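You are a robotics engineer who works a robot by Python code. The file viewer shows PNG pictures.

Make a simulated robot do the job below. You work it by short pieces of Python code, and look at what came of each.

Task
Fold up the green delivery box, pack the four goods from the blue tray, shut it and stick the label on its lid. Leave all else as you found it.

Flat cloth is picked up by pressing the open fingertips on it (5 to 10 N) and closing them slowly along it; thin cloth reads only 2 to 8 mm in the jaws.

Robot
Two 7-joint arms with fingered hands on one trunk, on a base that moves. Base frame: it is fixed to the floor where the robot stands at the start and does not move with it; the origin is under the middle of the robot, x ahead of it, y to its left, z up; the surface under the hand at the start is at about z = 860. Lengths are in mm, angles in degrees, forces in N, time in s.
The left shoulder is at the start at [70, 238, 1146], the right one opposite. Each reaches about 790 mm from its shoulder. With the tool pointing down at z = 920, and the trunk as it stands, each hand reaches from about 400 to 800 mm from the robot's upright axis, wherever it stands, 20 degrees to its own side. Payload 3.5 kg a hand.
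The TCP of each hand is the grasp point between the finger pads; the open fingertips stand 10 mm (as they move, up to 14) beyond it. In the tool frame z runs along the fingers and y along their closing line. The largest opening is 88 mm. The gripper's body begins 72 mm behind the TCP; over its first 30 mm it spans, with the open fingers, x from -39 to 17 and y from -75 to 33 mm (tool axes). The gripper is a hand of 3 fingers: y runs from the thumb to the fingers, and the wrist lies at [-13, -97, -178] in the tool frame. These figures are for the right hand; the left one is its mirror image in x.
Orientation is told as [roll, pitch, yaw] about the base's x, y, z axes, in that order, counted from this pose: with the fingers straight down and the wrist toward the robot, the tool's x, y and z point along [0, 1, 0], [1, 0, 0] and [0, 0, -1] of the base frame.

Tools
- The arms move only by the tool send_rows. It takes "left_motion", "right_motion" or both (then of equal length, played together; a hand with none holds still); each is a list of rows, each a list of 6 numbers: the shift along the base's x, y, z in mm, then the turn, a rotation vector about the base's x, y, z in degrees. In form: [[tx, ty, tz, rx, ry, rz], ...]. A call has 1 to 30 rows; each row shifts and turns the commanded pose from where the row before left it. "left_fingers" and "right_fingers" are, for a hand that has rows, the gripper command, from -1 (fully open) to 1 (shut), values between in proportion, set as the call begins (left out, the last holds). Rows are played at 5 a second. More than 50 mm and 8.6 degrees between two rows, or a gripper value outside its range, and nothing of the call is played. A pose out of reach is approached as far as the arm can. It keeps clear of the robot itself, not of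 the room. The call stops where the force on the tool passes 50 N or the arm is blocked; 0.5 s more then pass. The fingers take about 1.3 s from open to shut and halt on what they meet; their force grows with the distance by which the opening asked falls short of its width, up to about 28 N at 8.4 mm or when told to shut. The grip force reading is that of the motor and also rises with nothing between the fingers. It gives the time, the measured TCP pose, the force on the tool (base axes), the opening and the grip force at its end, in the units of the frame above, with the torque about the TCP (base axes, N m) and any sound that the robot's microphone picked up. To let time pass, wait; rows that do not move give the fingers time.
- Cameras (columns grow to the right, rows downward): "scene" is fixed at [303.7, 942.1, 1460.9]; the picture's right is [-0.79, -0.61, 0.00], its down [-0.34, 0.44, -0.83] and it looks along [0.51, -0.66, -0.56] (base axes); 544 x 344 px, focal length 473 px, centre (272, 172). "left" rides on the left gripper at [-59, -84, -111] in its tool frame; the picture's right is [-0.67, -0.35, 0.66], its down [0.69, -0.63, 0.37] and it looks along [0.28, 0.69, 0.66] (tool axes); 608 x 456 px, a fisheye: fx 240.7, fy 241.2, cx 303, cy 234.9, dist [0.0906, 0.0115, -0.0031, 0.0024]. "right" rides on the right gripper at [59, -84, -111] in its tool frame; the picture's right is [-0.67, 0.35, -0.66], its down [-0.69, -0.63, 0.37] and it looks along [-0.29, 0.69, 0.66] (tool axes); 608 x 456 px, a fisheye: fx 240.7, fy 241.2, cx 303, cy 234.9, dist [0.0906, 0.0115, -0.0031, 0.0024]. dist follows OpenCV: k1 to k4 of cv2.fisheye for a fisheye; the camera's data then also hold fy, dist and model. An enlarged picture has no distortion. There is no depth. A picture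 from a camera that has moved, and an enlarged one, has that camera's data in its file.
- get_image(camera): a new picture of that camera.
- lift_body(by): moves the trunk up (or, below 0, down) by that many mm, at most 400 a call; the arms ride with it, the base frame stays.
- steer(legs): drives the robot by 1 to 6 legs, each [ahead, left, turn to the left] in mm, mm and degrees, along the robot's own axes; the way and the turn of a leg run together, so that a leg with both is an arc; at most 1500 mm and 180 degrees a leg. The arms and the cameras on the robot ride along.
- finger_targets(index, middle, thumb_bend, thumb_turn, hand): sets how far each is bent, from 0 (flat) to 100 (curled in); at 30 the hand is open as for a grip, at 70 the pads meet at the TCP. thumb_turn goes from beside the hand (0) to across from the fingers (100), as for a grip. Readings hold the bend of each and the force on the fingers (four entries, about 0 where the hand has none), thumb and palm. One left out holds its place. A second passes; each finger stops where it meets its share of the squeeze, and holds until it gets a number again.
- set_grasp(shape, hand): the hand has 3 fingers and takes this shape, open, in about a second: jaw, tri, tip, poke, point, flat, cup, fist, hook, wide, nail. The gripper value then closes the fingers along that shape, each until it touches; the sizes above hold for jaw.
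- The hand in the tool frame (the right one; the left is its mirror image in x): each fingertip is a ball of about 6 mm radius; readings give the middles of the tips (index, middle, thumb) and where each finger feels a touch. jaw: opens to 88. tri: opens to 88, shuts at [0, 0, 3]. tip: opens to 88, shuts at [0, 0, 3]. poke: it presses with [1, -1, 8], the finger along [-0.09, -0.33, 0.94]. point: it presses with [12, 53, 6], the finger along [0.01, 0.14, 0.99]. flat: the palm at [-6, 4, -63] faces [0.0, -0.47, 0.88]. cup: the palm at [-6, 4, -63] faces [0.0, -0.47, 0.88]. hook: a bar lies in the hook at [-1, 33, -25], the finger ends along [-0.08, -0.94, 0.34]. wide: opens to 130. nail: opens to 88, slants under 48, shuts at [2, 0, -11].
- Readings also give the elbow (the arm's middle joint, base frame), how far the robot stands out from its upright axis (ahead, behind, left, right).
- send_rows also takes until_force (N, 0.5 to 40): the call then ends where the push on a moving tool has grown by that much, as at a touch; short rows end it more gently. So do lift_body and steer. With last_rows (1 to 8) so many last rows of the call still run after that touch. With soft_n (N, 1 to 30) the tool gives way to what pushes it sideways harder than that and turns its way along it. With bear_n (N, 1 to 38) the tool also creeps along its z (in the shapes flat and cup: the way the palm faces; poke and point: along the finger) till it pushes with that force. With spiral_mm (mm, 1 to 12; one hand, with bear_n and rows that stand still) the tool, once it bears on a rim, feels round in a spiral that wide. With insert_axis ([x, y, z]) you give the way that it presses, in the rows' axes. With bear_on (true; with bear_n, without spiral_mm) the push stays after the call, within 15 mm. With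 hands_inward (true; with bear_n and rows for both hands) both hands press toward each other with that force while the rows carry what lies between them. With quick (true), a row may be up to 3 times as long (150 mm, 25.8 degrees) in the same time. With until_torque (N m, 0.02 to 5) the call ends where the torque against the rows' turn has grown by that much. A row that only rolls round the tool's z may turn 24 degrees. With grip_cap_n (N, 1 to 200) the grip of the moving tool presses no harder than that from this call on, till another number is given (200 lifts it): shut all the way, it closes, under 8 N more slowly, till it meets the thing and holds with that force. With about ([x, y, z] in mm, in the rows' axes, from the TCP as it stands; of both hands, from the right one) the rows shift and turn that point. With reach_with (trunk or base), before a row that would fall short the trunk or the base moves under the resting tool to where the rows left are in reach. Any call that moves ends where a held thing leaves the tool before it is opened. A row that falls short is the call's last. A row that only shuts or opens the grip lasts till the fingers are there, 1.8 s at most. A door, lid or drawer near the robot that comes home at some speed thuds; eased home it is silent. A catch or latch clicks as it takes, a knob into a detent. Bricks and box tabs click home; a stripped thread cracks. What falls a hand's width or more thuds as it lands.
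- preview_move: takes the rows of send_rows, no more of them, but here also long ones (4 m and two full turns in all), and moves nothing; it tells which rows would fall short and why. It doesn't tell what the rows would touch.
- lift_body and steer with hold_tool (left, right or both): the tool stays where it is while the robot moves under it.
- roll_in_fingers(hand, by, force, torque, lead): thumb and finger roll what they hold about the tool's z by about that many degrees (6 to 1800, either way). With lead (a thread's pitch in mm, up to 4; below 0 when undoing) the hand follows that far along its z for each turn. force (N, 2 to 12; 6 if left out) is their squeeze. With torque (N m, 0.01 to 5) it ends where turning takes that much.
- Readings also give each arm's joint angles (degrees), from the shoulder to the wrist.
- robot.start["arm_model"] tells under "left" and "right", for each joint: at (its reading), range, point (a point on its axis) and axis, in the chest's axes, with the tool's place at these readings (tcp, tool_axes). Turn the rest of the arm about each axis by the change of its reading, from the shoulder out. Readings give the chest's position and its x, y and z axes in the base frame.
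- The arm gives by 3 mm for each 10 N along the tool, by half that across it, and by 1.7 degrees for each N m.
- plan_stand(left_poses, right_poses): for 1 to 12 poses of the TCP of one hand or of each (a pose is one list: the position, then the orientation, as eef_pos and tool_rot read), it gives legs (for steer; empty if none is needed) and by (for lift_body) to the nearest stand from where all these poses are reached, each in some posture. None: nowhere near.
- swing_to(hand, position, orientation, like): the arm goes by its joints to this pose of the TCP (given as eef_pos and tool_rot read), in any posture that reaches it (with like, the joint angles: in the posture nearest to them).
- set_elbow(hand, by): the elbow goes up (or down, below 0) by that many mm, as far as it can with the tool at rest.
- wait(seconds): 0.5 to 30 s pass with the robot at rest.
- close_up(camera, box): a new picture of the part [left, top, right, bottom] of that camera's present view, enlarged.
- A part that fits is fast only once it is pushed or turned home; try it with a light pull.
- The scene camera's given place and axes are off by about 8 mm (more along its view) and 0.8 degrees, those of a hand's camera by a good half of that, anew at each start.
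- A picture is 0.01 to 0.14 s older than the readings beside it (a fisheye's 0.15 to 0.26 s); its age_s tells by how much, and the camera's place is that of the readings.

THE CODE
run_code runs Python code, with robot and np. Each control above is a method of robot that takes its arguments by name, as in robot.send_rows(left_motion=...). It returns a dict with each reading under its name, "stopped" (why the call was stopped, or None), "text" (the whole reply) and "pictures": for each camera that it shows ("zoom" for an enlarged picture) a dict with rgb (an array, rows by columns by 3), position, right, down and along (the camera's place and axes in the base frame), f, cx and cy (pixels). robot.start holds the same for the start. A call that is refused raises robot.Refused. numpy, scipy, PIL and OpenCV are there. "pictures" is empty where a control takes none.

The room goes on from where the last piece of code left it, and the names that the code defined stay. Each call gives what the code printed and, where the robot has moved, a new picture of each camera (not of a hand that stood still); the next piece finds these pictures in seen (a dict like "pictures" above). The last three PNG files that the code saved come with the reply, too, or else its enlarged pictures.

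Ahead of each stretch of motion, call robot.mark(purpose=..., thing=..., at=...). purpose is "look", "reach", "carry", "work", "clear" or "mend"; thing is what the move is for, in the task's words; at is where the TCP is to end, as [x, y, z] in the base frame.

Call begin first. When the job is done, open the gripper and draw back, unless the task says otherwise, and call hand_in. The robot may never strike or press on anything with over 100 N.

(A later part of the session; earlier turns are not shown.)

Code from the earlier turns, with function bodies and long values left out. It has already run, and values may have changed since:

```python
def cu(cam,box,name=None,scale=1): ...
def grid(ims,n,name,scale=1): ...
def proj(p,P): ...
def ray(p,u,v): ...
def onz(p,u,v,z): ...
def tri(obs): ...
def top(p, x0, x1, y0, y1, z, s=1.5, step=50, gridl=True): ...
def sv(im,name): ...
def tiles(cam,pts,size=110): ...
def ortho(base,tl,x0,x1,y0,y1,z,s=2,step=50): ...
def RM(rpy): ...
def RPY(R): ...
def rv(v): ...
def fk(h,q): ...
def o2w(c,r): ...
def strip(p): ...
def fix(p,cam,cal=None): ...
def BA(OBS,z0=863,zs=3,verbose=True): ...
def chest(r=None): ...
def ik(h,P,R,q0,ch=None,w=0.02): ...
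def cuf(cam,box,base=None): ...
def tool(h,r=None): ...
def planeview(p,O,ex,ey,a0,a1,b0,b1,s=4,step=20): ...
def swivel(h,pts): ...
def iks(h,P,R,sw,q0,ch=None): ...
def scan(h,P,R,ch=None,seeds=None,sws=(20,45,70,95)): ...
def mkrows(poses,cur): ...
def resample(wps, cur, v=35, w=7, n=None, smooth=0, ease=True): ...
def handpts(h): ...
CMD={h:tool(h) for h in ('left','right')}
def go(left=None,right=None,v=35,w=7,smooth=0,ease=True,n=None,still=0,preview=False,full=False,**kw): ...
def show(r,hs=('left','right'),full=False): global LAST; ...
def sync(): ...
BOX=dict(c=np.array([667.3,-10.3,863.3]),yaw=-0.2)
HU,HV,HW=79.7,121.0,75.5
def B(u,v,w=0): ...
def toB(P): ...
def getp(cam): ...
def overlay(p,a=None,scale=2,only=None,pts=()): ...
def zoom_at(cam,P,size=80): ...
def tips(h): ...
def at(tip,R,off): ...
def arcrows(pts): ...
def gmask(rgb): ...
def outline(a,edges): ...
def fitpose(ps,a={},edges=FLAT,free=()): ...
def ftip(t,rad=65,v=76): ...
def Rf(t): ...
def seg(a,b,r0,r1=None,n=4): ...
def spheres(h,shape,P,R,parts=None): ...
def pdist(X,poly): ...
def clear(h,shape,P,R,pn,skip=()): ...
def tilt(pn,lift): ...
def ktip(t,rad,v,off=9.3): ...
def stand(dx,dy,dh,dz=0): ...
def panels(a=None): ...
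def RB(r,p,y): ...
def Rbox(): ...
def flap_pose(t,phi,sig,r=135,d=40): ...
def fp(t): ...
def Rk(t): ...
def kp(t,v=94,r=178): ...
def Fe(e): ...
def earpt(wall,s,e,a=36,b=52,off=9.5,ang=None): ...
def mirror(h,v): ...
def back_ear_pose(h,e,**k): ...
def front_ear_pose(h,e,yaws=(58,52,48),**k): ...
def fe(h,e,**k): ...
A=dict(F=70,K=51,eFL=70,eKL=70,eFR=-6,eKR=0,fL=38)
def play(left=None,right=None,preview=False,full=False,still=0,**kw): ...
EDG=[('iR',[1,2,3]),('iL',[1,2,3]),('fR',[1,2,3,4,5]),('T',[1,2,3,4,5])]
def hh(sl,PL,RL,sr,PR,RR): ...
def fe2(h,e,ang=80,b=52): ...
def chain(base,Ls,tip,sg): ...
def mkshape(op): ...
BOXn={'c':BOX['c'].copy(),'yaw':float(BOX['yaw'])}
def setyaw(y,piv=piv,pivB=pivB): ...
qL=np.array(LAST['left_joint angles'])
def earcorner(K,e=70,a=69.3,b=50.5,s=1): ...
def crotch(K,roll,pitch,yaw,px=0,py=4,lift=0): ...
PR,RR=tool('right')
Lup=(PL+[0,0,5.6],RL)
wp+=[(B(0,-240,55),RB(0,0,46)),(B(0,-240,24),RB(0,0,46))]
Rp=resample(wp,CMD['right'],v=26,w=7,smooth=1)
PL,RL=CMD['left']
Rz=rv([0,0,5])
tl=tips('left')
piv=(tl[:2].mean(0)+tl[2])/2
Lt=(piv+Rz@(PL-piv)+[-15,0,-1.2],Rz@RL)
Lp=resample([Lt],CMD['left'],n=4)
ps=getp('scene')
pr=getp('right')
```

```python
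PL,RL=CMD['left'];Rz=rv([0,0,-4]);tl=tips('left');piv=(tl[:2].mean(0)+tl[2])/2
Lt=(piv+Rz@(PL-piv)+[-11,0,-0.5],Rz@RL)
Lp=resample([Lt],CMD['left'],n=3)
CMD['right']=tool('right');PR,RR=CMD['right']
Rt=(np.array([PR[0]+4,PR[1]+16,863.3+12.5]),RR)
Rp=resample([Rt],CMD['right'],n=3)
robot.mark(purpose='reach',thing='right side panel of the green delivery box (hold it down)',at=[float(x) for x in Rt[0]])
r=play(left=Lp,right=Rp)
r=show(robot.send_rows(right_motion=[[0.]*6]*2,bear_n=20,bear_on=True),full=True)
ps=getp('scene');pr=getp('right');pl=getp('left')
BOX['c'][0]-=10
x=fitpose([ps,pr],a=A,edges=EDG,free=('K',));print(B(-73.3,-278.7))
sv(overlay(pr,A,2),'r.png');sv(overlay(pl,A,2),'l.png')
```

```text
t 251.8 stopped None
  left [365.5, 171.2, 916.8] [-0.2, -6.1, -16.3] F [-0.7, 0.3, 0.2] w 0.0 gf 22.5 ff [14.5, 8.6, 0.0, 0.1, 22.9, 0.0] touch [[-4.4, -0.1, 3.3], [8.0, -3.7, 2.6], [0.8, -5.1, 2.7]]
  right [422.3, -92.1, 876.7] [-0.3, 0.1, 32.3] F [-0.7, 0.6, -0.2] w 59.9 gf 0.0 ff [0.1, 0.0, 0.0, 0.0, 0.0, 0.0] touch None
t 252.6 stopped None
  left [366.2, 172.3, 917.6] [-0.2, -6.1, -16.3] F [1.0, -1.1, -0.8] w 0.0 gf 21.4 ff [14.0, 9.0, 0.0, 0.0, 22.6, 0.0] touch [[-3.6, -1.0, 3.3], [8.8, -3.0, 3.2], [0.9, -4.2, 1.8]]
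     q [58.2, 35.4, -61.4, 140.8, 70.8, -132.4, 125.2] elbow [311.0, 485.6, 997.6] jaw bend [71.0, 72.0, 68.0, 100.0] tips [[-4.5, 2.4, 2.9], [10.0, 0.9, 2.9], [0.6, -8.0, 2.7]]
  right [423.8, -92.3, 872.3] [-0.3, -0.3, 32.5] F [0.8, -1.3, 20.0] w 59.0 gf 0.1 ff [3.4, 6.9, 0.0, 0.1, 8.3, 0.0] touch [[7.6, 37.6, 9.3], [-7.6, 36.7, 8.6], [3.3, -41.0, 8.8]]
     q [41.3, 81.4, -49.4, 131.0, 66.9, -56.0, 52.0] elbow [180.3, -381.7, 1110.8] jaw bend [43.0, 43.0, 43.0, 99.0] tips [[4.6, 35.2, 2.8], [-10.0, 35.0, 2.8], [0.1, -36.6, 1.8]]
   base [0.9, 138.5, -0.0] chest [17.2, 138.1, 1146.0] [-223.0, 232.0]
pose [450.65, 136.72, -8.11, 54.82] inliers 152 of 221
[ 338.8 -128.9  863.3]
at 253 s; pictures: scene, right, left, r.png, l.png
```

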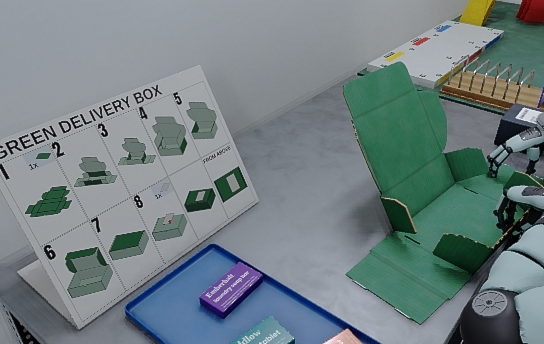

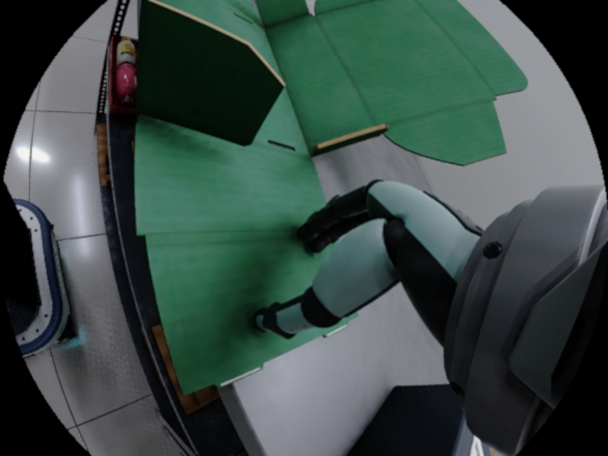

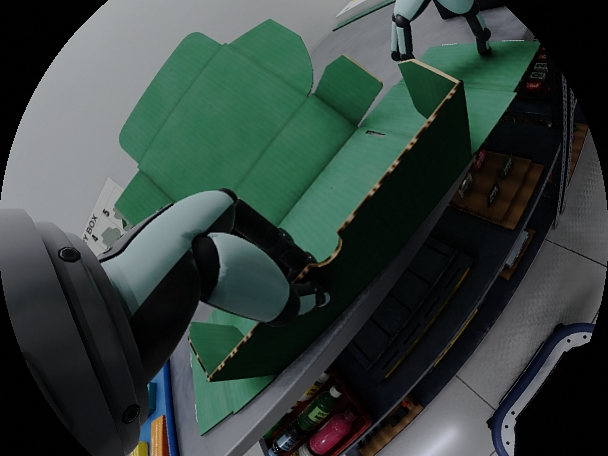

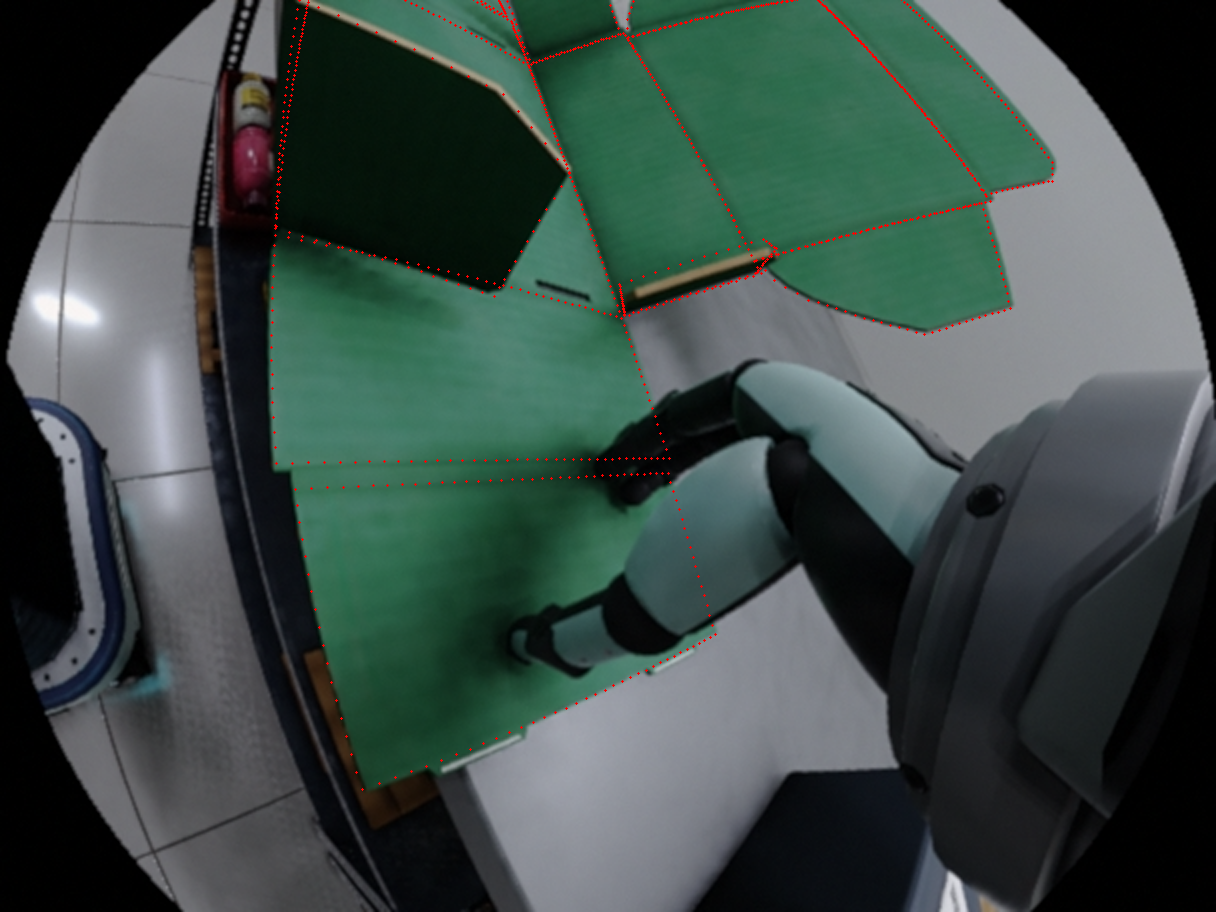

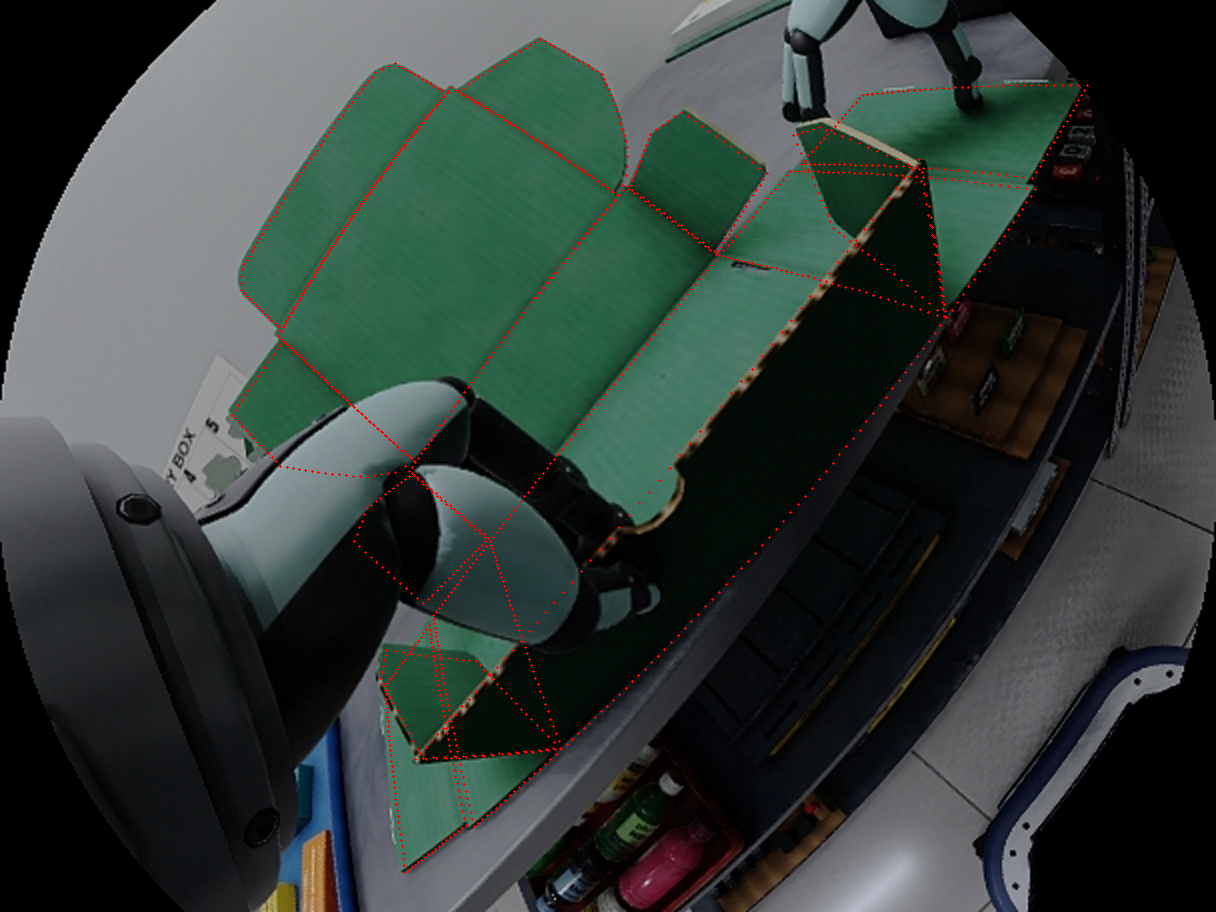

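```python
A.update(K=54.8,F=78)
def earframe(K,e,s=1):
    Kr,er=np.radians([K,e]);along=np.array([np.cos(Kr),0,np.sin(Kr)]);nin=np.array([-np.sin(Kr),0,np.cos(Kr)]);lat=np.array([0,s,0.])
    d=lat*np.cos(er)+nin*np.sin(er);n=nin*np.cos(er)-lat*np.sin(er);return along,d,n
def earpinch(K,e,a=11,b=56,tau=22,twist=0,back=0,s=1):
    along,d,n=earframe(K,e,s);t=np.radians(tau);z=-(along*np.cos(t)+d*np.sin(t));R=np.c_[np.cross(n,z),n,z];R=rv(-z*twist*s)@R
    P=np.array([HU,s*120,0])+a*along+b*d+1.6*(-n)-back*z
    return B(*P),Rbox()@R
for K,e,tau,tw,back,shp in ((54.8,70,30,15,75,'o40'),(54.8,70,30,15,50,'o40'),(54.8,70,30,15,25,'o40'),(54.8,70,30,15,0,'o40'),(54.8,70,30,15,0,'o0'),(66,85,27,8,0,'o0'),(78,104,24,3,0,'o0'),(88.5,122,20,0,0,'o0')):
    P,R=earpinch(K,e,tau=tau,twist=tw,back=back);q,err,pts=iks('left',P,R,62,qL)
    print(K,e,toB(P),RPY(R),clear('left',shp,P,R,panels(dict(A,K=K,eKL=e))),'\n     q',q,round(err,1),pts[3])
```

```text
54.8 70 [ 52.1 153.5 112.4] [-15.3 -15.4 -95.9] {'idx': ('eKL', 26), 'mid': ('eKL', 24), 'th': ('eKL', 30), 'palm': ('fL', 57), 'body': ('fL', 60)} 
     q [  66.8   45.4  -36.6   73.6  146.3 -108.7  -25.5] 0.0 [ 324.4  522.9 1069. ]
54.8 70 [ 49.3 149.2  87.9] [-15.3 -15.4 -95.9] {'idx': ('eKL', 17), 'mid': ('eKL', 14), 'th': ('eKL', 21), 'palm': ('fL', 48), 'body': ('fL', 48)} 
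     q [  64.3   44.4  -37.    74.2  143.5 -106.3  -28. ] 0.0 [ 320.   522.2 1055.5]
54.8 70 [ 46.4 144.9  63.5] [-15.3 -15.4 -95.9] {'idx': ('eKL', 17), 'mid': ('eKL', 14), 'th': ('eKL', 19), 'palm': ('eKL', 36), 'body': ('fL', 38)} 
     q [  62.    43.3  -37.6   74.4  140.9 -103.9  -30.5] 0.0 [ 315.6  520.7 1042.7]
54.8 70 [ 43.5 140.7  39. ] [-15.3 -15.4 -95.9] {'idx': ('eKL', 17), 'mid': ('eKL', 14), 'th': ('eKL', 18), 'palm': ('eKL', 11), 'body': ('fL', 35)} 
     q [  59.9   42.2  -38.3   74.2  138.4 -101.6  -33.2] 0.0 [ 311.3  518.4 1030.6]
54.8 70 [ 43.5 140.7  39. ] [-15.3 -15.4 -95.9] {'idx': ('eKL', -2), 'mid': ('eKL', -6), 'th': ('eKL', 0), 'palm': ('eKL', 11), 'body': ('fL', 35)} 
     q [  59.9   42.2  -38.3   74.2  138.4 -101.6  -33.2] 0.0 [ 311.3  518.4 1030.6]
66 85 [ 33.3 126.5  32.7] [ -5.6  -8.2 -92.1] {'idx': ('eKL', -2), 'mid': ('eKL', -4), 'th': ('eKL', 0), 'palm': ('eKL', 11), 'body': ('fL', 28)} 
     q [ 55.   44.9 -37.4  91.6 118.8 -90.2 -25.6] 0.0 [ 292.8  536.9 1019. ]
78 104 [ 28.5 108.   22.1] [  4.4  -3.9 -79.9] {'idx': ('eKL', -3), 'mid': ('eKL', -4), 'th': ('eKL', 0), 'palm': ('eKL', 10), 'body': ('fL', 31)} 
     q [ 50.9  45.2 -39.3 106.5  92.2 -81.5  -6.5] 0.0 [ 278.5  542.8 1003.5]
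88.5 122 [31.7 91.7 12.3] [ 10.6  -5.5 -65.3] {'idx': ('eKL', -3), 'mid': ('eKL', -3), 'th': ('eKL', 0), 'palm': ('eKL', 9), 'body': ('F', 12)} 
     q [ 49.5  43.1 -44.2 113.6  68.9 -79.8  16.6] 0.0 [275.3 534.9 990.5]
at 253 s; pictures: none, as the robot has not moved
```

```python
CMD['left']=tool('left');PL,RL=CMD['left']
E1=earpinch(54.8,70,b=58,tau=26,twist=18);E0=earpinch(54.8,70,b=58,tau=26,twist=22,back=62)
up=(PL+[-4,0,52],RB(0,-4,-14))
mid=(B(-25,105,116),RB(-4,-8,-52))
Lp=[CMD['left']]*2+resample([up,mid,E0,E1],CMD['left'],v=24,w=7.5,smooth=1)
for P,R in Lp: print(toB(P),clear('left','o40',P,R,panels(A)))
for tau in (12,16):
    P,R=earpinch(88.5,120,b=58,tau=tau);print(toB(P),clear('left','o0',P,R,panels(dict(A,K=88.5,eKL=120)),skip=('eKL',)))
play(left=Lp,preview=True)
```

```text
[-88.6  23.3  54.3] {'idx': ('F', 19), 'mid': ('F', 21), 'th': ('F', 16), 'palm': ('F', 39), 'body': ('F', 61)}
[-88.6  23.3  54.3] {'idx': ('F', 19), 'mid': ('F', 21), 'th': ('F', 16), 'palm': ('F', 39), 'body': ('F', 61)}
[-89.7  23.2  68.9] {'idx': ('F', 20), 'mid': ('F', 23), 'th': ('F', 13), 'palm': ('F', 54), 'body': ('F', 75)}
[-90.3  24.   87.9] {'idx': ('F', 23), 'mid': ('F', 27), 'th': ('F', 16), 'palm': ('F', 72), 'body': ('F', 94)}
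[-86.4  29.9 102.9] {'idx': ('F', 33), 'mid': ('F', 38), 'th': ('F', 24), 'palm': ('F', 88), 'body': ('F', 107)}
[-76.3  42.6 108.6] {'idx': ('F', 43), 'mid': ('F', 49), 'th': ('F', 25), 'palm': ('F', 95), 'body': ('F', 110)}
[-63.5  58.1 110.5] {'idx': ('F', 53), 'mid': ('F', 61), 'th': ('F', 28), 'palm': ('F', 99), 'body': ('F', 110)}
[-50.8  73.6 112.3] {'idx': ('F', 63), 'mid': ('F', 72), 'th': ('F', 36), 'palm': ('F', 104), 'body': ('F', 112)}
[-38.   89.2 114.1] {'idx': ('F', 73), 'mid': ('eFL', 70), 'th': ('eFL', 35), 'palm': ('eFL', 106), 'body': ('eFL', 110)}
[-24.4 103.2 114.7] {'idx': ('eFL', 68), 'mid': ('eFL', 67), 'th': ('eFL', 29), 'palm': ('eFL', 103), 'body': ('eFL', 109)}
[ -9.1 114.2 112.8] {'idx': ('eFL', 65), 'mid': ('eKL', 62), 'th': ('eFL', 30), 'palm': ('eFL', 102), 'body': ('eFL', 110)}
[  7.  123.7 109.6] {'idx': ('eKL', 59), 'mid': ('eKL', 48), 'th': ('eFL', 32), 'palm': ('eKL', 88), 'body': ('eKL', 105)}
[ 23.2 133.1 106.4] {'idx': ('eKL', 45), 'mid': ('eKL', 35), 'th': ('eKL', 34), 'palm': ('eKL', 79), 'body': ('fL', 88)}
[ 38.6 142.1 102.4] {'idx': ('eKL', 30), 'mid': ('eKL', 24), 'th': ('eKL', 24), 'palm': ('fL', 63), 'body': ('fL', 66)}
[ 48.2 147.4  92.9] {'idx': ('eKL', 20), 'mid': ('eKL', 15), 'th': ('eKL', 20), 'palm': ('fL', 46), 'body': ('fL', 48)}
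[ 48.3 146.6  74.3] {'idx': ('eKL', 17), 'mid': ('eKL', 12), 'th': ('eKL', 19), 'palm': ('fL', 41), 'body': ('fL', 38)}
[ 44.6 143.5  54.3] {'idx': ('eKL', 17), 'mid': ('eKL', 13), 'th': ('eKL', 19), 'palm': ('eKL', 25), 'body': ('fL', 32)}
[ 42.  141.3  40.1] {'idx': ('eKL', 17), 'mid': ('eKL', 13), 'th': ('eKL', 18), 'palm': ('eKL', 11), 'body': ('fL', 32)}
[29.  92.4 12.3] {'idx': ('base', 1), 'mid': ('base', 3), 'th': ('base', 2), 'palm': ('L', 31), 'body': ('fL', 21)}
[29.  92.4 12.3] {'idx': ('base', 1), 'mid': ('base', 4), 'th': ('base', 2), 'palm': ('L', 36), 'body': ('eFL', 19)}
18 rows: every row is in reach
left fingertips at the last pose, as now bent (base frame): [[507.0, 268.0, 902.0], [520.0, 268.0, 897.0], [513.0, 277.0, 899.0]]
at 253 s; pictures: scene
```

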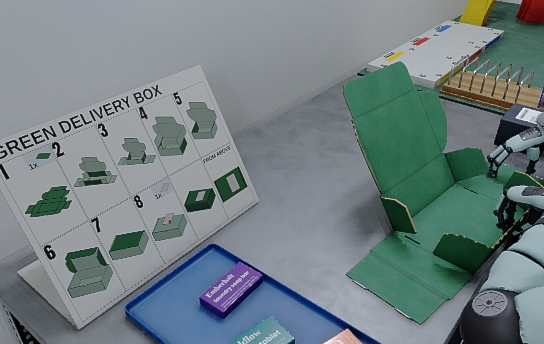

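```python
robot.mark(purpose='reach',thing='left back ear of the green delivery box (to hold the back wall upright)',at=[float(x) for x in E1[0]])
r=play(left=Lp,left_fingers=0.05,full=True)
ps=getp('scene');pr=getp('right');pl=getp('left')
x=fitpose([ps,pr],a=A,edges=EDG,free=('K',))
sv(overlay(pl,A,2),'l.png');sv(overlay(pr,A,2),'r.png')
```

```text
t 258.5 stopped None
  left [514.1, 270.2, 902.9] [-19.3, -13.4, -92.6] F [-0.1, -0.3, 0.0] w 42.1 gf 0.0 ff [0.0, 0.1, 0.0, 0.0, 0.1, 0.1] touch None
     q [58.5, 34.9, -28.2, 65.0, 143.0, -116.7, -18.5] elbow [317.1, 488.3, 1009.4] jaw bend [51.0, 52.0, 50.0, 100.0] tips [[-4.6, 26.5, 2.5], [9.7, 26.1, 3.2], [0.1, -27.5, 2.1]]
   base [0.9, 138.5, -0.0] chest [17.5, 138.6, 1144.9] [-223.0, 232.0]
pose [450.23, 137.44, -8.01, 54.53] inliers 167 of 220
at 259 s; pictures: scene, right, left, l.png, r.png
```

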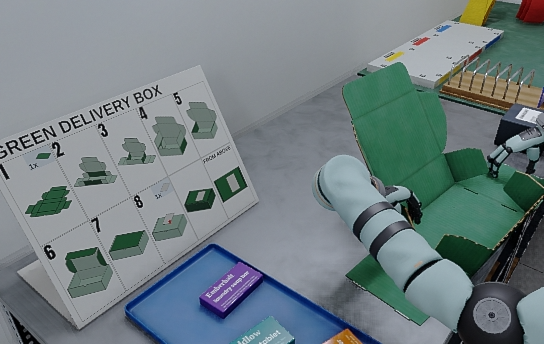

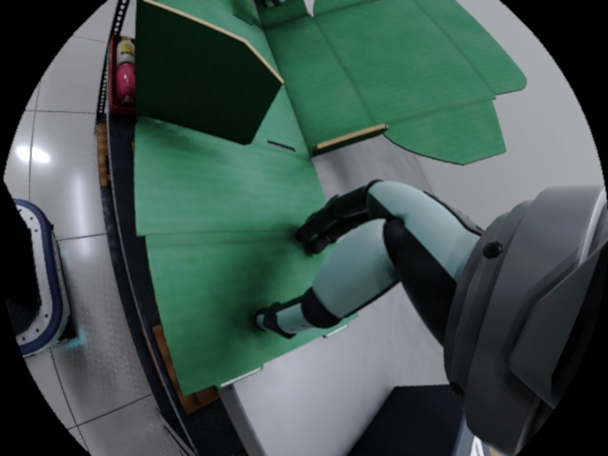

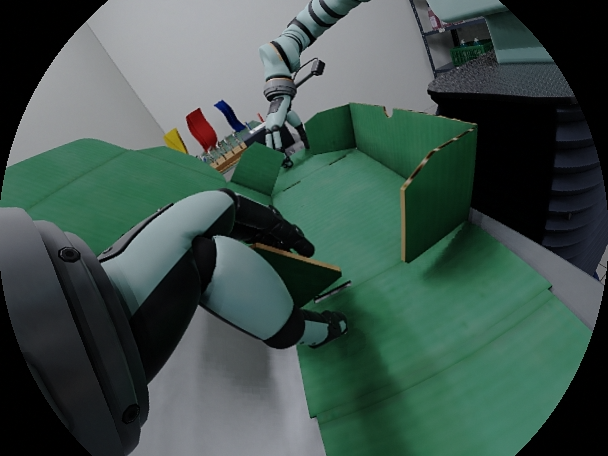

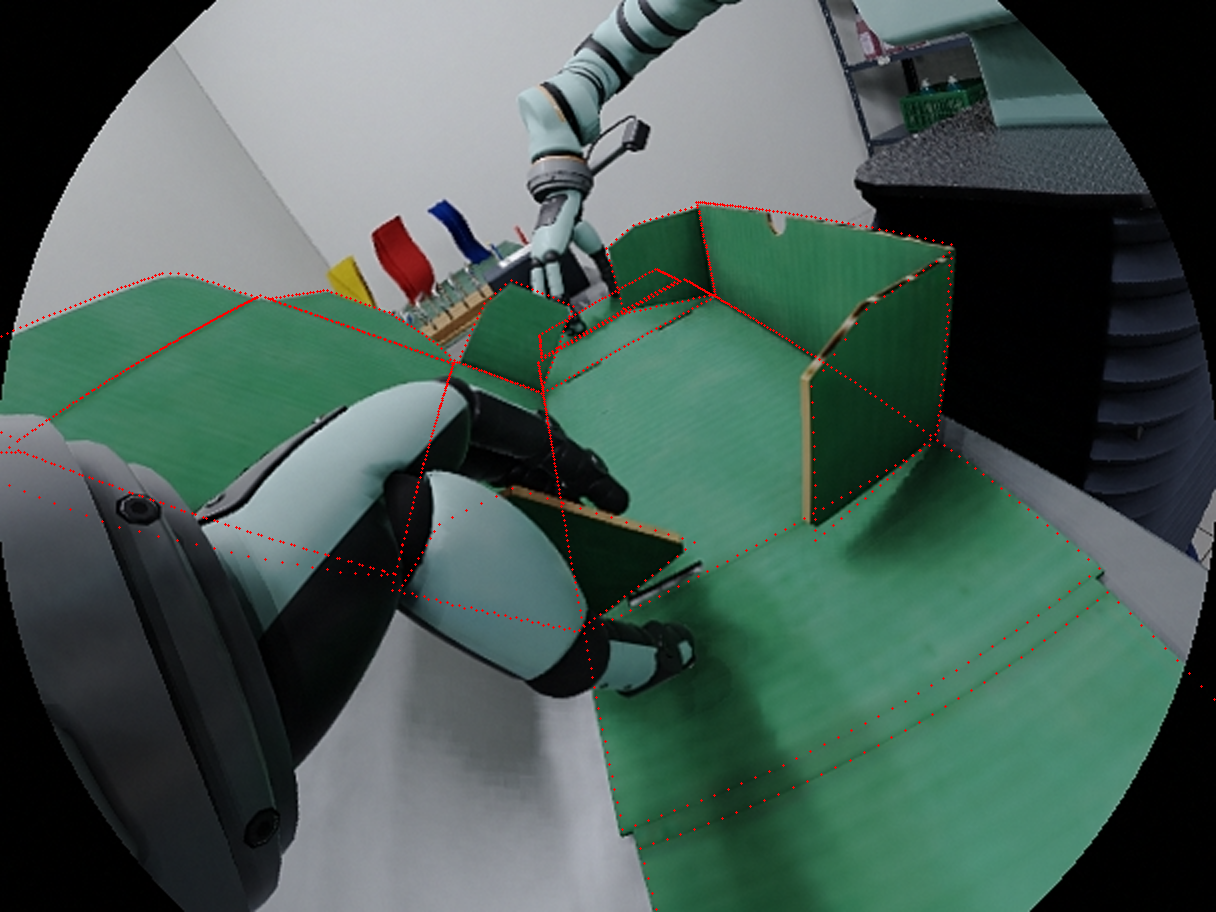

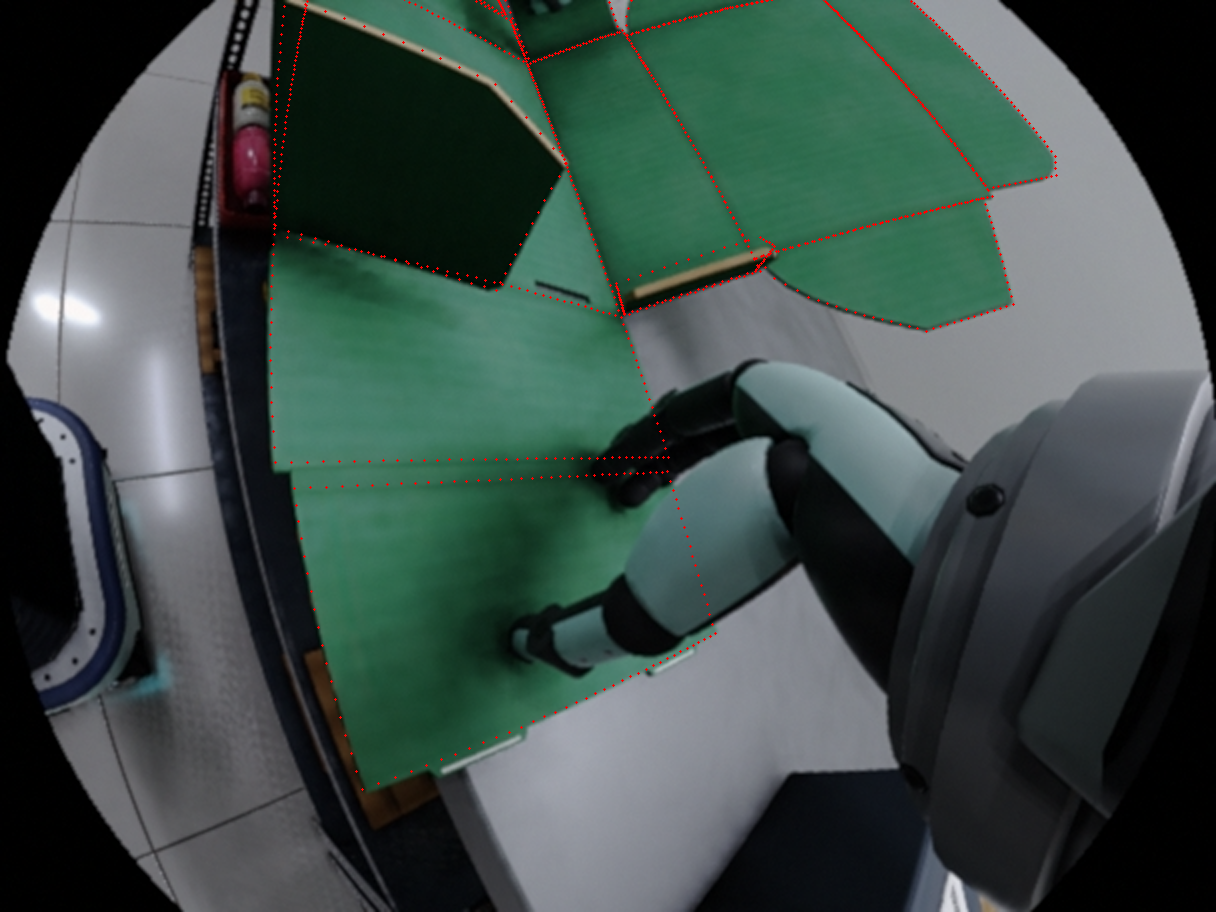

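```python
robot.mark(purpose='work',thing='back wall of the green delivery box (hold upright by its ear)',at=[float(x) for x in earpinch(88,120,b=58,tau=14)[0]])
r=show(robot.send_rows(left_motion=[[0.]*6],left_fingers=1,grip_cap_n=12),('left',),full=True)
wp=[earpinch(K,e,b=58,tau=tau,twist=tw) for K,e,tau,tw in ((60,77,24,15),(66,86,22,11),(72,96,20,7),(78,106,18,4),(83,114,16,2),(88,120,14,0))]
Lp=resample(wp,CMD['left'],v=10,w=6)
print(len(Lp))
r=play(left=Lp,full=True)
print([toB(t) for t in tips('left')])
ps=getp('scene');pr=getp('right');pl=getp('left')
A.update(K=88,eKL=120)
x=fitpose([ps,pr],a=A,edges=EDG,free=('K',))
sv(overlay(pl,A,2),'l.png');sv(overlay(pr,A,2),'r.png')
```

```text
t 260.6 stopped None
  left [514.0, 270.1, 903.0] [-19.3, -13.4, -92.6] F [0.0, 0.5, 0.0] w 3.8 gf 10.4 ff [0.0, 0.7, 0.2, 0.1, 0.6, 0.0] touch [None, [12.4, 3.5, 3.2], [-1.9, -7.8, 3.2]]
     q [58.5, 34.9, -28.2, 65.0, 143.0, -116.7, -18.5] elbow [317.1, 488.3, 1009.4] jaw bend [70.0, 68.0, 66.0, 100.0] tips [[-4.8, 4.1, 4.1], [9.9, 8.2, 3.4], [0.1, -11.7, 2.9]]
   base [0.9, 138.5, -0.0] chest [17.5, 138.6, 1144.9] [-223.0, 232.0]
8
t 262.7 stopped None
  left [490.1, 226.0, 876.0] [4.4, -4.8, -66.3] F [-0.1, 0.4, 1.7] w 2.1 gf 12.4 ff [5.1, 4.7, 0.0, 0.0, 9.8, 0.1] touch [[-4.9, -0.8, 2.3], [9.6, -0.1, 2.2], [0.0, -4.0, 1.8]]
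     q [40.3, 34.1, -26.2, 108.0, 84.3, -88.4, 7.1] elbow [251.2, 510.6, 943.2] jaw bend [71.0, 71.0, 68.0, 100.0] tips [[-3.9, 3.1, 2.2], [9.5, 3.7, 2.9], [-0.5, -8.6, 1.2]]
   base [0.9, 138.5, -0.0] chest [16.4, 138.5, 1146.9] [-223.0, 232.0]
[array([25.8, 89. ,  9.6]), array([37.6, 95. , 11.8]), array([ 22.6, 100.6,  11.6])]
pose [448.04, 137.14, -7.53, 86.42] inliers 143 of 188
at 263 s; pictures: scene, left, l.png, r.png
```

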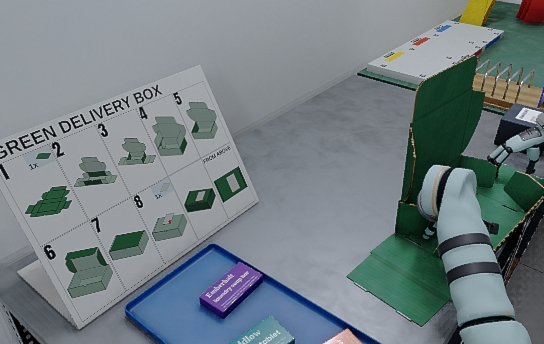

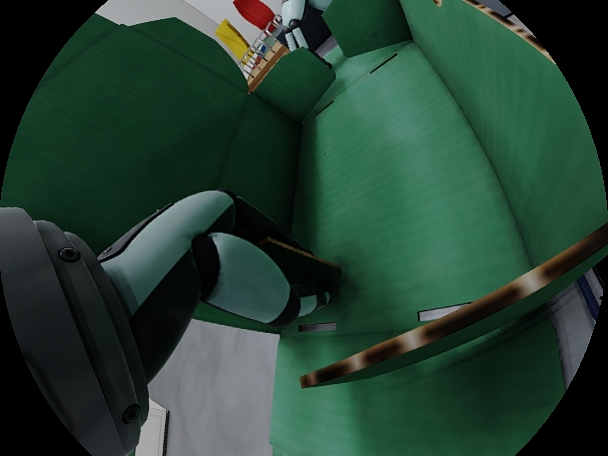

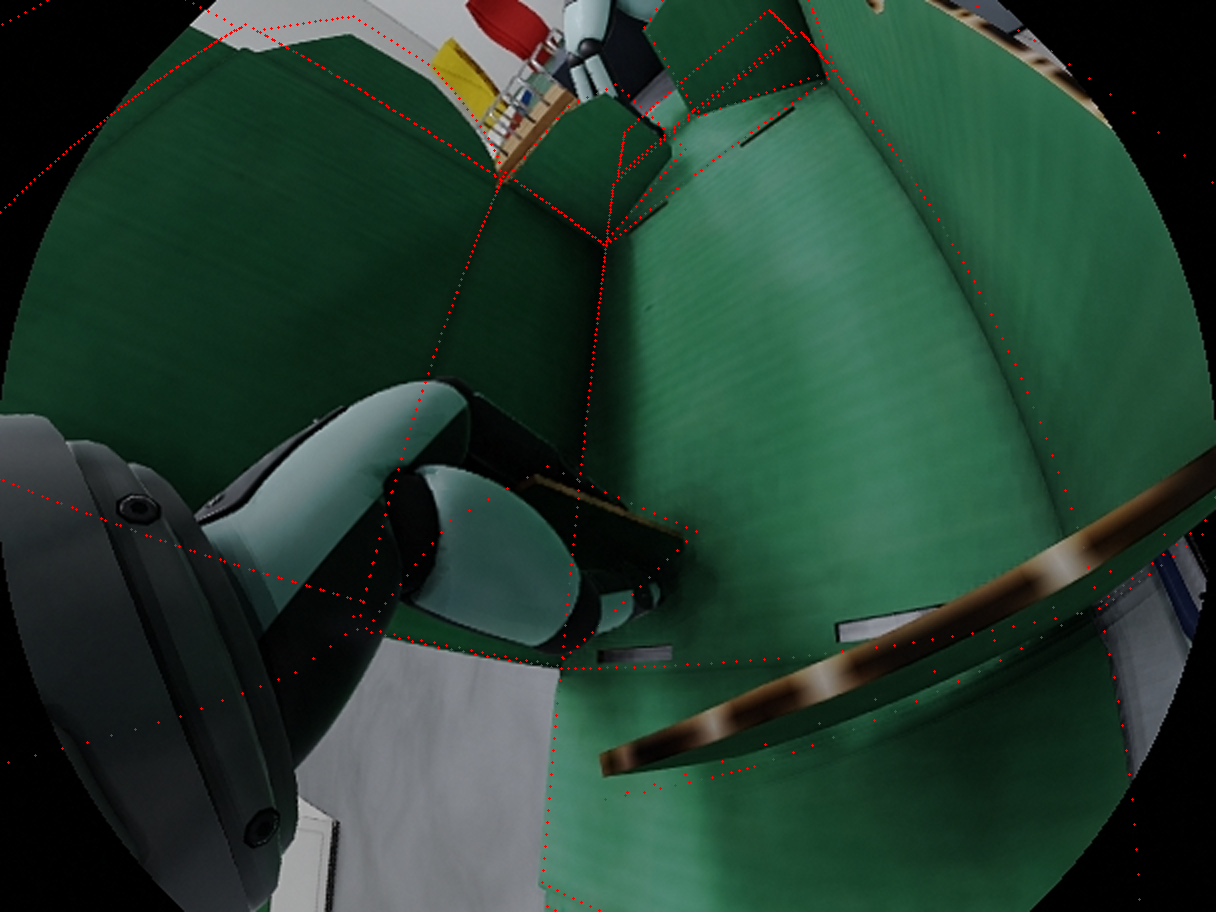

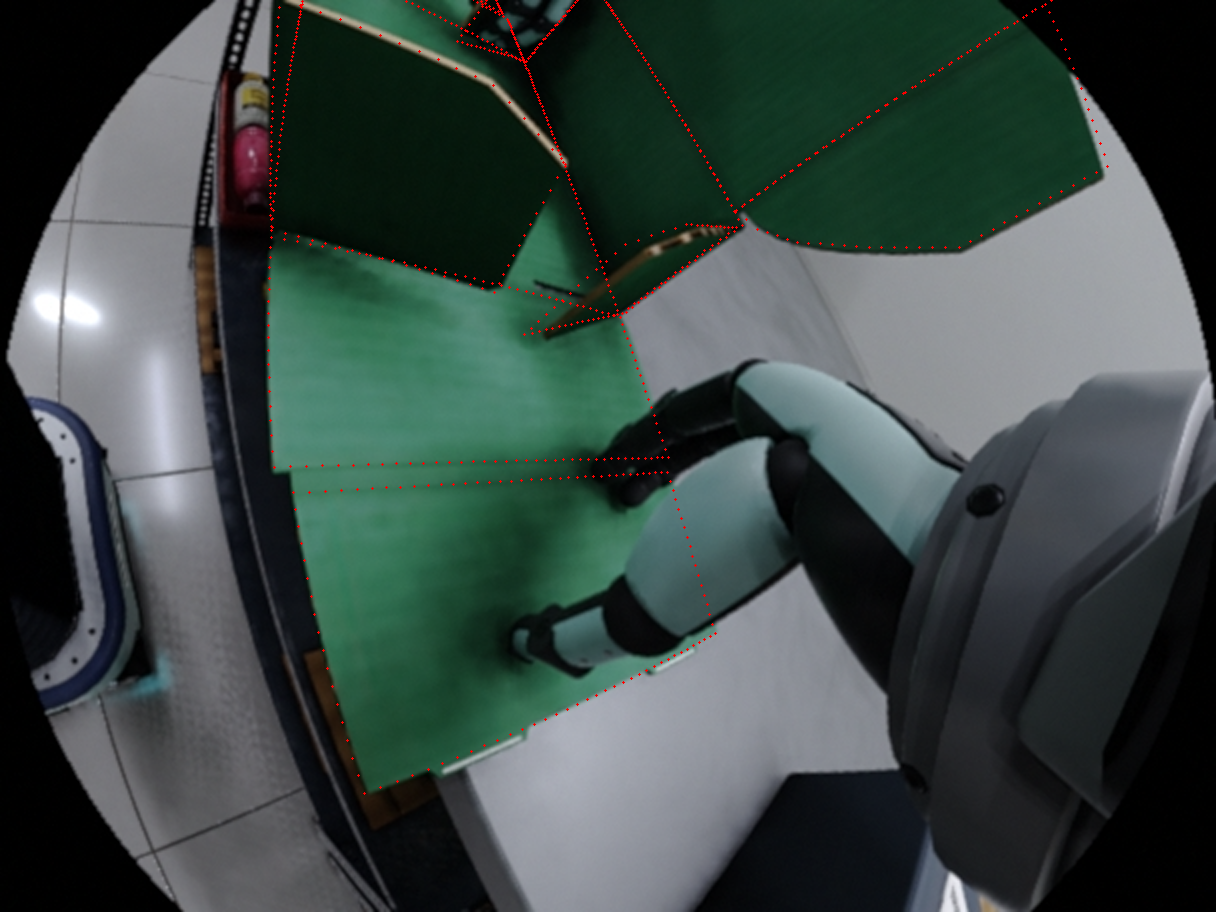

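```python
BOX['c'][:2]=[450.0,137.2];BOX['yaw']=-7.9
PL,RL=tool('left');print(toB(PL))
def earpoly(K,e,s=1):
    al,d,n=earframe(K,e,s);return np.array([B(*(np.array([HU,s*120,0])+a*al+b*d-1.6*n)) for a,b in ((2,0),(2,75.3),(56.6,75.3),(69.3,50.5),(72.8,0))])
for dt in (0,-6,-12,-18):
  for dy in (0,8):
    ax=RL[:,1];Rn=rv(ax*dt)@RL;Rn=rv(Rn[:,0]*dy)@Rn
    S=spheres('left','o10',PL,Rn);low=min(S[k][-1,2]-6 for k in ('idx','mid','th'));Pn=PL+[0,0,863.3-low]
    S=spheres('left','o10',Pn,Rn);SS=np.vstack([S[k] for k in ('idx','mid','th','palm')])
    best=None
    for e in range(100,132,2):
        for K in np.arange(92,60,-.5):
            d=(pdist(SS[:,:3],earpoly(K,e))-SS[:,3]-1.6)
            if d.min()<-.2: break
            E=3.4*(K-60)**2+.7*(e-70)**2
            if best is None or E<best[0]: best=(round(E),K,e)
    print(dt,dy,RPY(Rbox().T@Rn),'tilt z',Rbox().T@Rn[:,2]*100,best,clear('left','o10',Pn,Rn,panels(dict(A,K=best[1] if best else 85)),skip=('eKL','base')))
```

```text
[27.5 93.5 12.7]
0 0 [  4.4  -4.8 -58.4] tilt z [ 17.7  12.9 -97.6] (2407, np.float64(76.5), 116) {'idx': ('table', 3), 'mid': ('table', 6), 'th': ('table', 5), 'palm': ('eFL', 36), 'body': ('eFL', 20)}
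0 8 [  4.8   3.  -56.7] tilt z [ 10.5  24.8 -96.3] (2279, np.float64(74.0), 118) {'idx': ('table', 3), 'mid': ('table', 6), 'th': ('table', 8), 'palm': ('K', 47), 'body': ('F', 34)}
-6 0 [ -1.6  -4.6 -57.8] tilt z [  8.7   7.7 -99.3] (3202, np.float64(82.5), 116) {'idx': ('table', 3), 'mid': ('table', 5), 'th': ('table', 4), 'palm': ('K', 36), 'body': ('eFL', 24)}
-6 8 [ -1.2   3.3 -56.9] tilt z [  1.7  19.7 -98. ] (2714, np.float64(78.0), 118) {'idx': ('table', 3), 'mid': ('table', 5), 'th': ('table', 7), 'palm': ('K', 36), 'body': ('fL', 34)}
-12 0 [ -7.6  -4.3 -57.2] tilt z [  -0.3    2.5 -100. ] (4341, np.float64(89.0), 116) {'idx': ('table', 3), 'mid': ('table', 3), 'th': ('table', 4), 'palm': ('L', 21), 'body': ('fL', -1)}
-12 8 [ -7.2   3.6 -57.1] tilt z [ -7.3  14.5 -98.7] (3875, np.float64(85.0), 120) {'idx': ('table', 3), 'mid': ('table', 3), 'th': ('table', 7), 'palm': ('K', 21), 'body': ('fL', 8)}
-18 0 [-13.6  -4.  -56.6] tilt z [ -9.4  -2.7 -99.5] (4855, np.float64(91.5), 116) {'idx': ('table', 5), 'mid': ('table', 3), 'th': ('table', 5), 'palm': ('L', 11), 'body': ('fL', -20)}
-18 8 [-13.2   3.9 -57.3] tilt z [-16.3   9.3 -98.2] (4048, np.float64(86.0), 120) {'idx': ('table', 5), 'mid': ('table', 3), 'th': ('table', 8), 'palm': ('K', 14), 'body': ('fL', -12)}
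at 263 s; pictures: none, as the robot has not moved
```

```python
CMD['left']=tool('left');PL,RL=CMD['left']
tipc=PL+RL@[0,0,3];Rz=rv(RL[:,1]*-4)
Lt=(tipc+Rz@(PL-tipc)+[0,0,-3],Rz@RL)
robot.mark(purpose='work',thing='green delivery box (hold base down and back wall up)',at=[float(x) for x in Lt[0]])
r=play(left=resample([Lt],CMD['left'],n=2),left_fingers=0.78,grip_cap_n=200,bear_n=24,bear_on=True,still=1,full=True)
print([toB(t) for t in tips('left')])
ps=getp('scene');pr=getp('right');pl=getp('left')
A.update(K=82,eKL=116)
x=fitpose([ps,pr],a=A,edges=EDG,free=('K',));A['K']=x[3]
sv(overlay(pl,A,2),'l.png');sv(overlay(pr,A,2),'r.png')
```

```text
t 263.8 stopped None
  left [490.9, 223.8, 873.8] [0.5, -4.9, -66.1] F [-0.3, -0.5, 1.4] w 9.3 gf 0.1 ff [0.0, 0.0, 0.0, 0.0, 1.4, 0.6] touch [None, None, [-3.0, -12.8, 10.3]]
     q [41.0, 34.1, -26.0, 105.3, 88.2, -88.5, 6.8] elbow [254.4, 509.5, 944.3] jaw bend [70.0, 69.0, 65.0, 100.0] tips [[-4.7, 7.5, 1.7], [9.0, 7.7, 2.6], [-0.1, -10.7, 1.9]]
   base [0.9, 138.5, -0.0] chest [16.5, 138.4, 1146.8] [-223.0, 232.0]
[array([28.5, 82.8,  8. ]), array([40.5, 89.4,  9.1]), array([ 23.4, 100.8,   8.8])]
pose [448.36, 137.46, -7.61, 67.17] inliers 149 of 204
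at 264 s; pictures: scene, left, l.png, r.png
```

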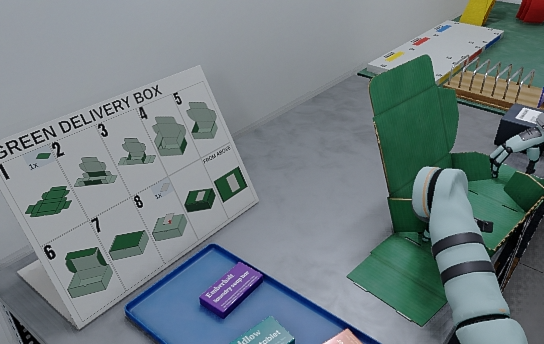

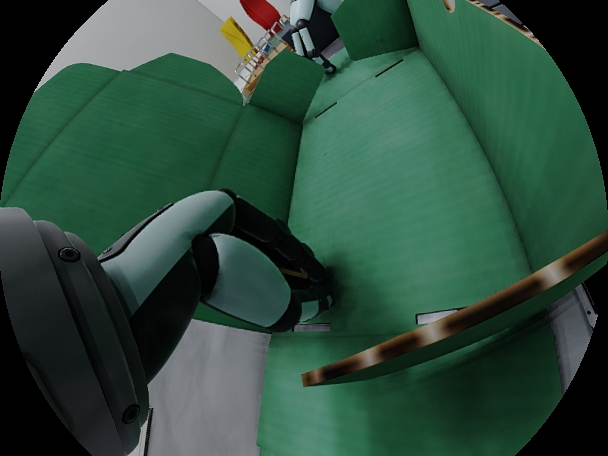

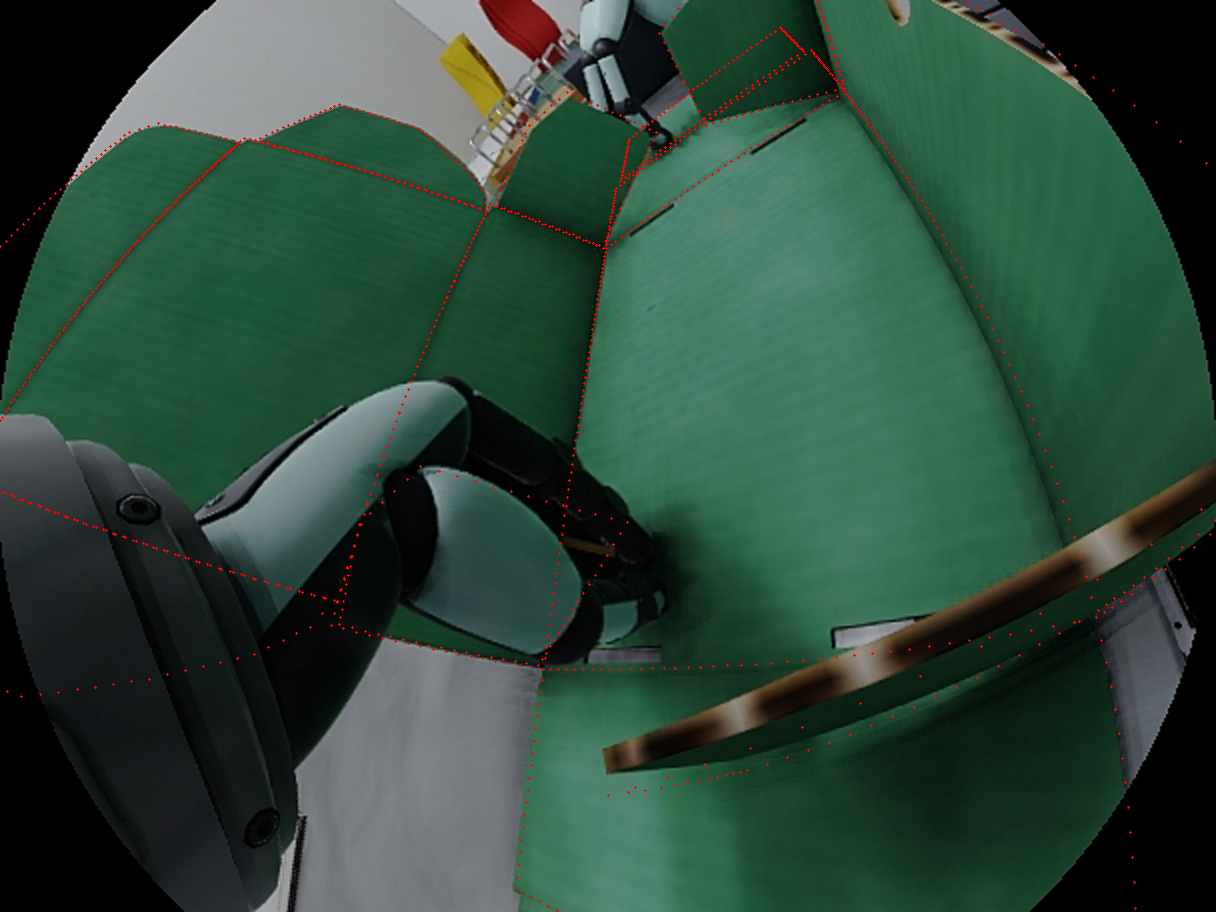

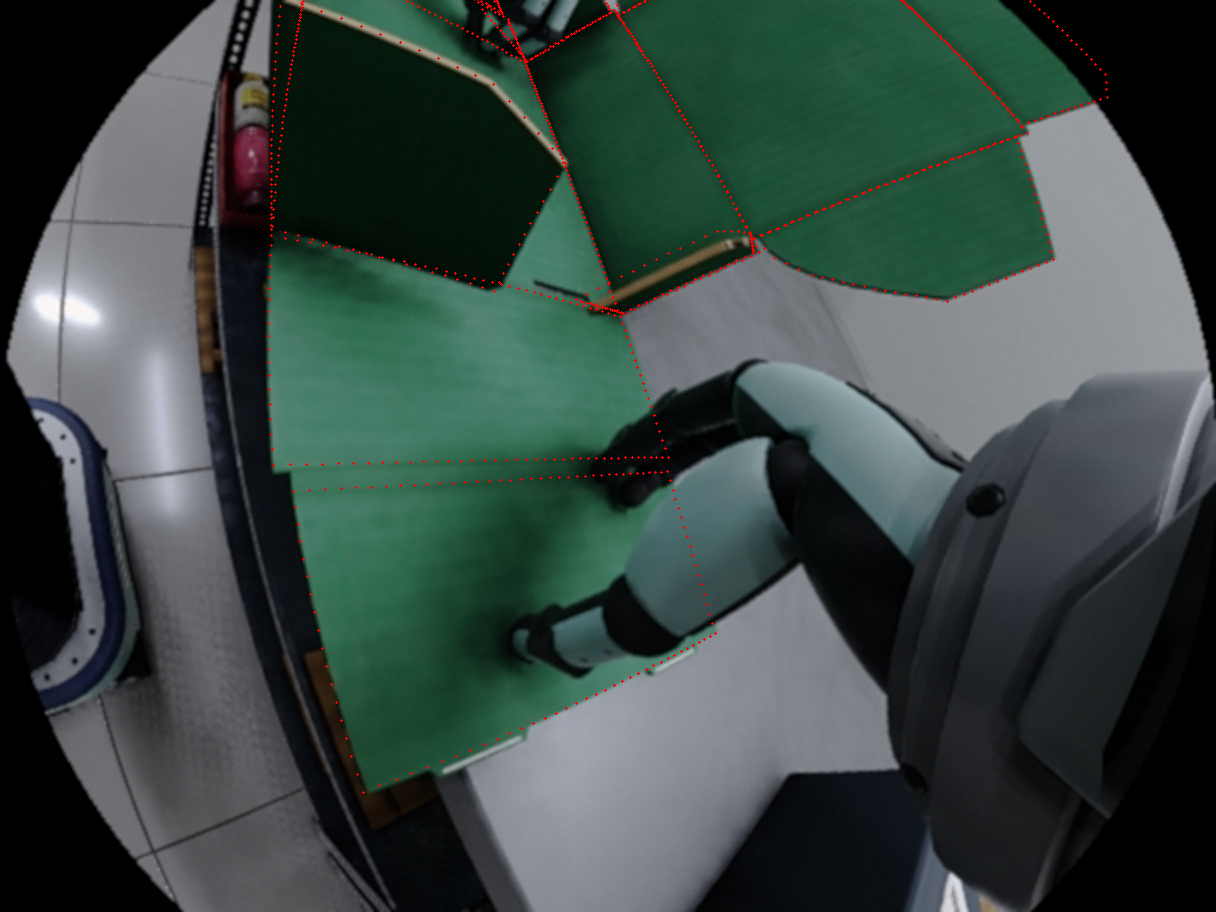

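```python
BOX['c'][:2]=[449.3,137.3];BOX['yaw']=-7.8
CMD['left']=tool('left')
G=earpinch(62,110,a=17,b=56,tau=24,twist=4)
print(toB(G[0]),RPY(Rbox().T@G[1]),clear('left','o30',*G,panels(dict(A,K=62,eKL=106))))
wp=[earpinch(K,e,a=17,b=56,tau=tau,twist=tw) for K,e,tau,tw in ((69,115,21,2),(76,121,18,0),(84,128,15,0))]
for K in (84,91.5):
    P,R=earpinch(K,128,a=17,b=56,tau=15);print(toB(P),clear('left','o0',P,R,panels(dict(A,K=K,eKL=128)),skip=('eKL',)))
robot.mark(purpose='mend',thing='left back ear of the green delivery box (pinch it again)',at=[float(x) for x in G[0]])
r=play(left=resample([G],CMD['left'],v=12,w=5),left_fingers=0.42)
pl=getp('left');sv(overlay(pl,dict(A,K=62,eKL=104),2,only=('eKL','K','L')),'l.png')
```

```text
[ 40.7 102.4  40. ] [ -9.7   3.8 -65.1] {'idx': ('eKL', 16), 'mid': ('eKL', 14), 'th': ('eKL', 11), 'palm': ('eKL', 16), 'body': ('fL', 36)}
[36.6 86.8 21.6] {'idx': ('base', 10), 'mid': ('base', 12), 'th': ('base', 12), 'palm': ('L', 26), 'body': ('fL', 31)}
[34.2 86.8 15.8] {'idx': ('base', 4), 'mid': ('base', 8), 'th': ('base', 5), 'palm': ('L', 26), 'body': ('F', 17)}
t 265.5 stopped None
  left [503.6, 235.3, 897.4] [-10.2, 3.8, -73.0] F [0.3, -0.1, 0.2] w 27.7 gf 0.1 ff [0.0, 0.0, 0.1, 0.0, 0.4, 0.0] touch None
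at 265 s; pictures: scene, left, l.png
```

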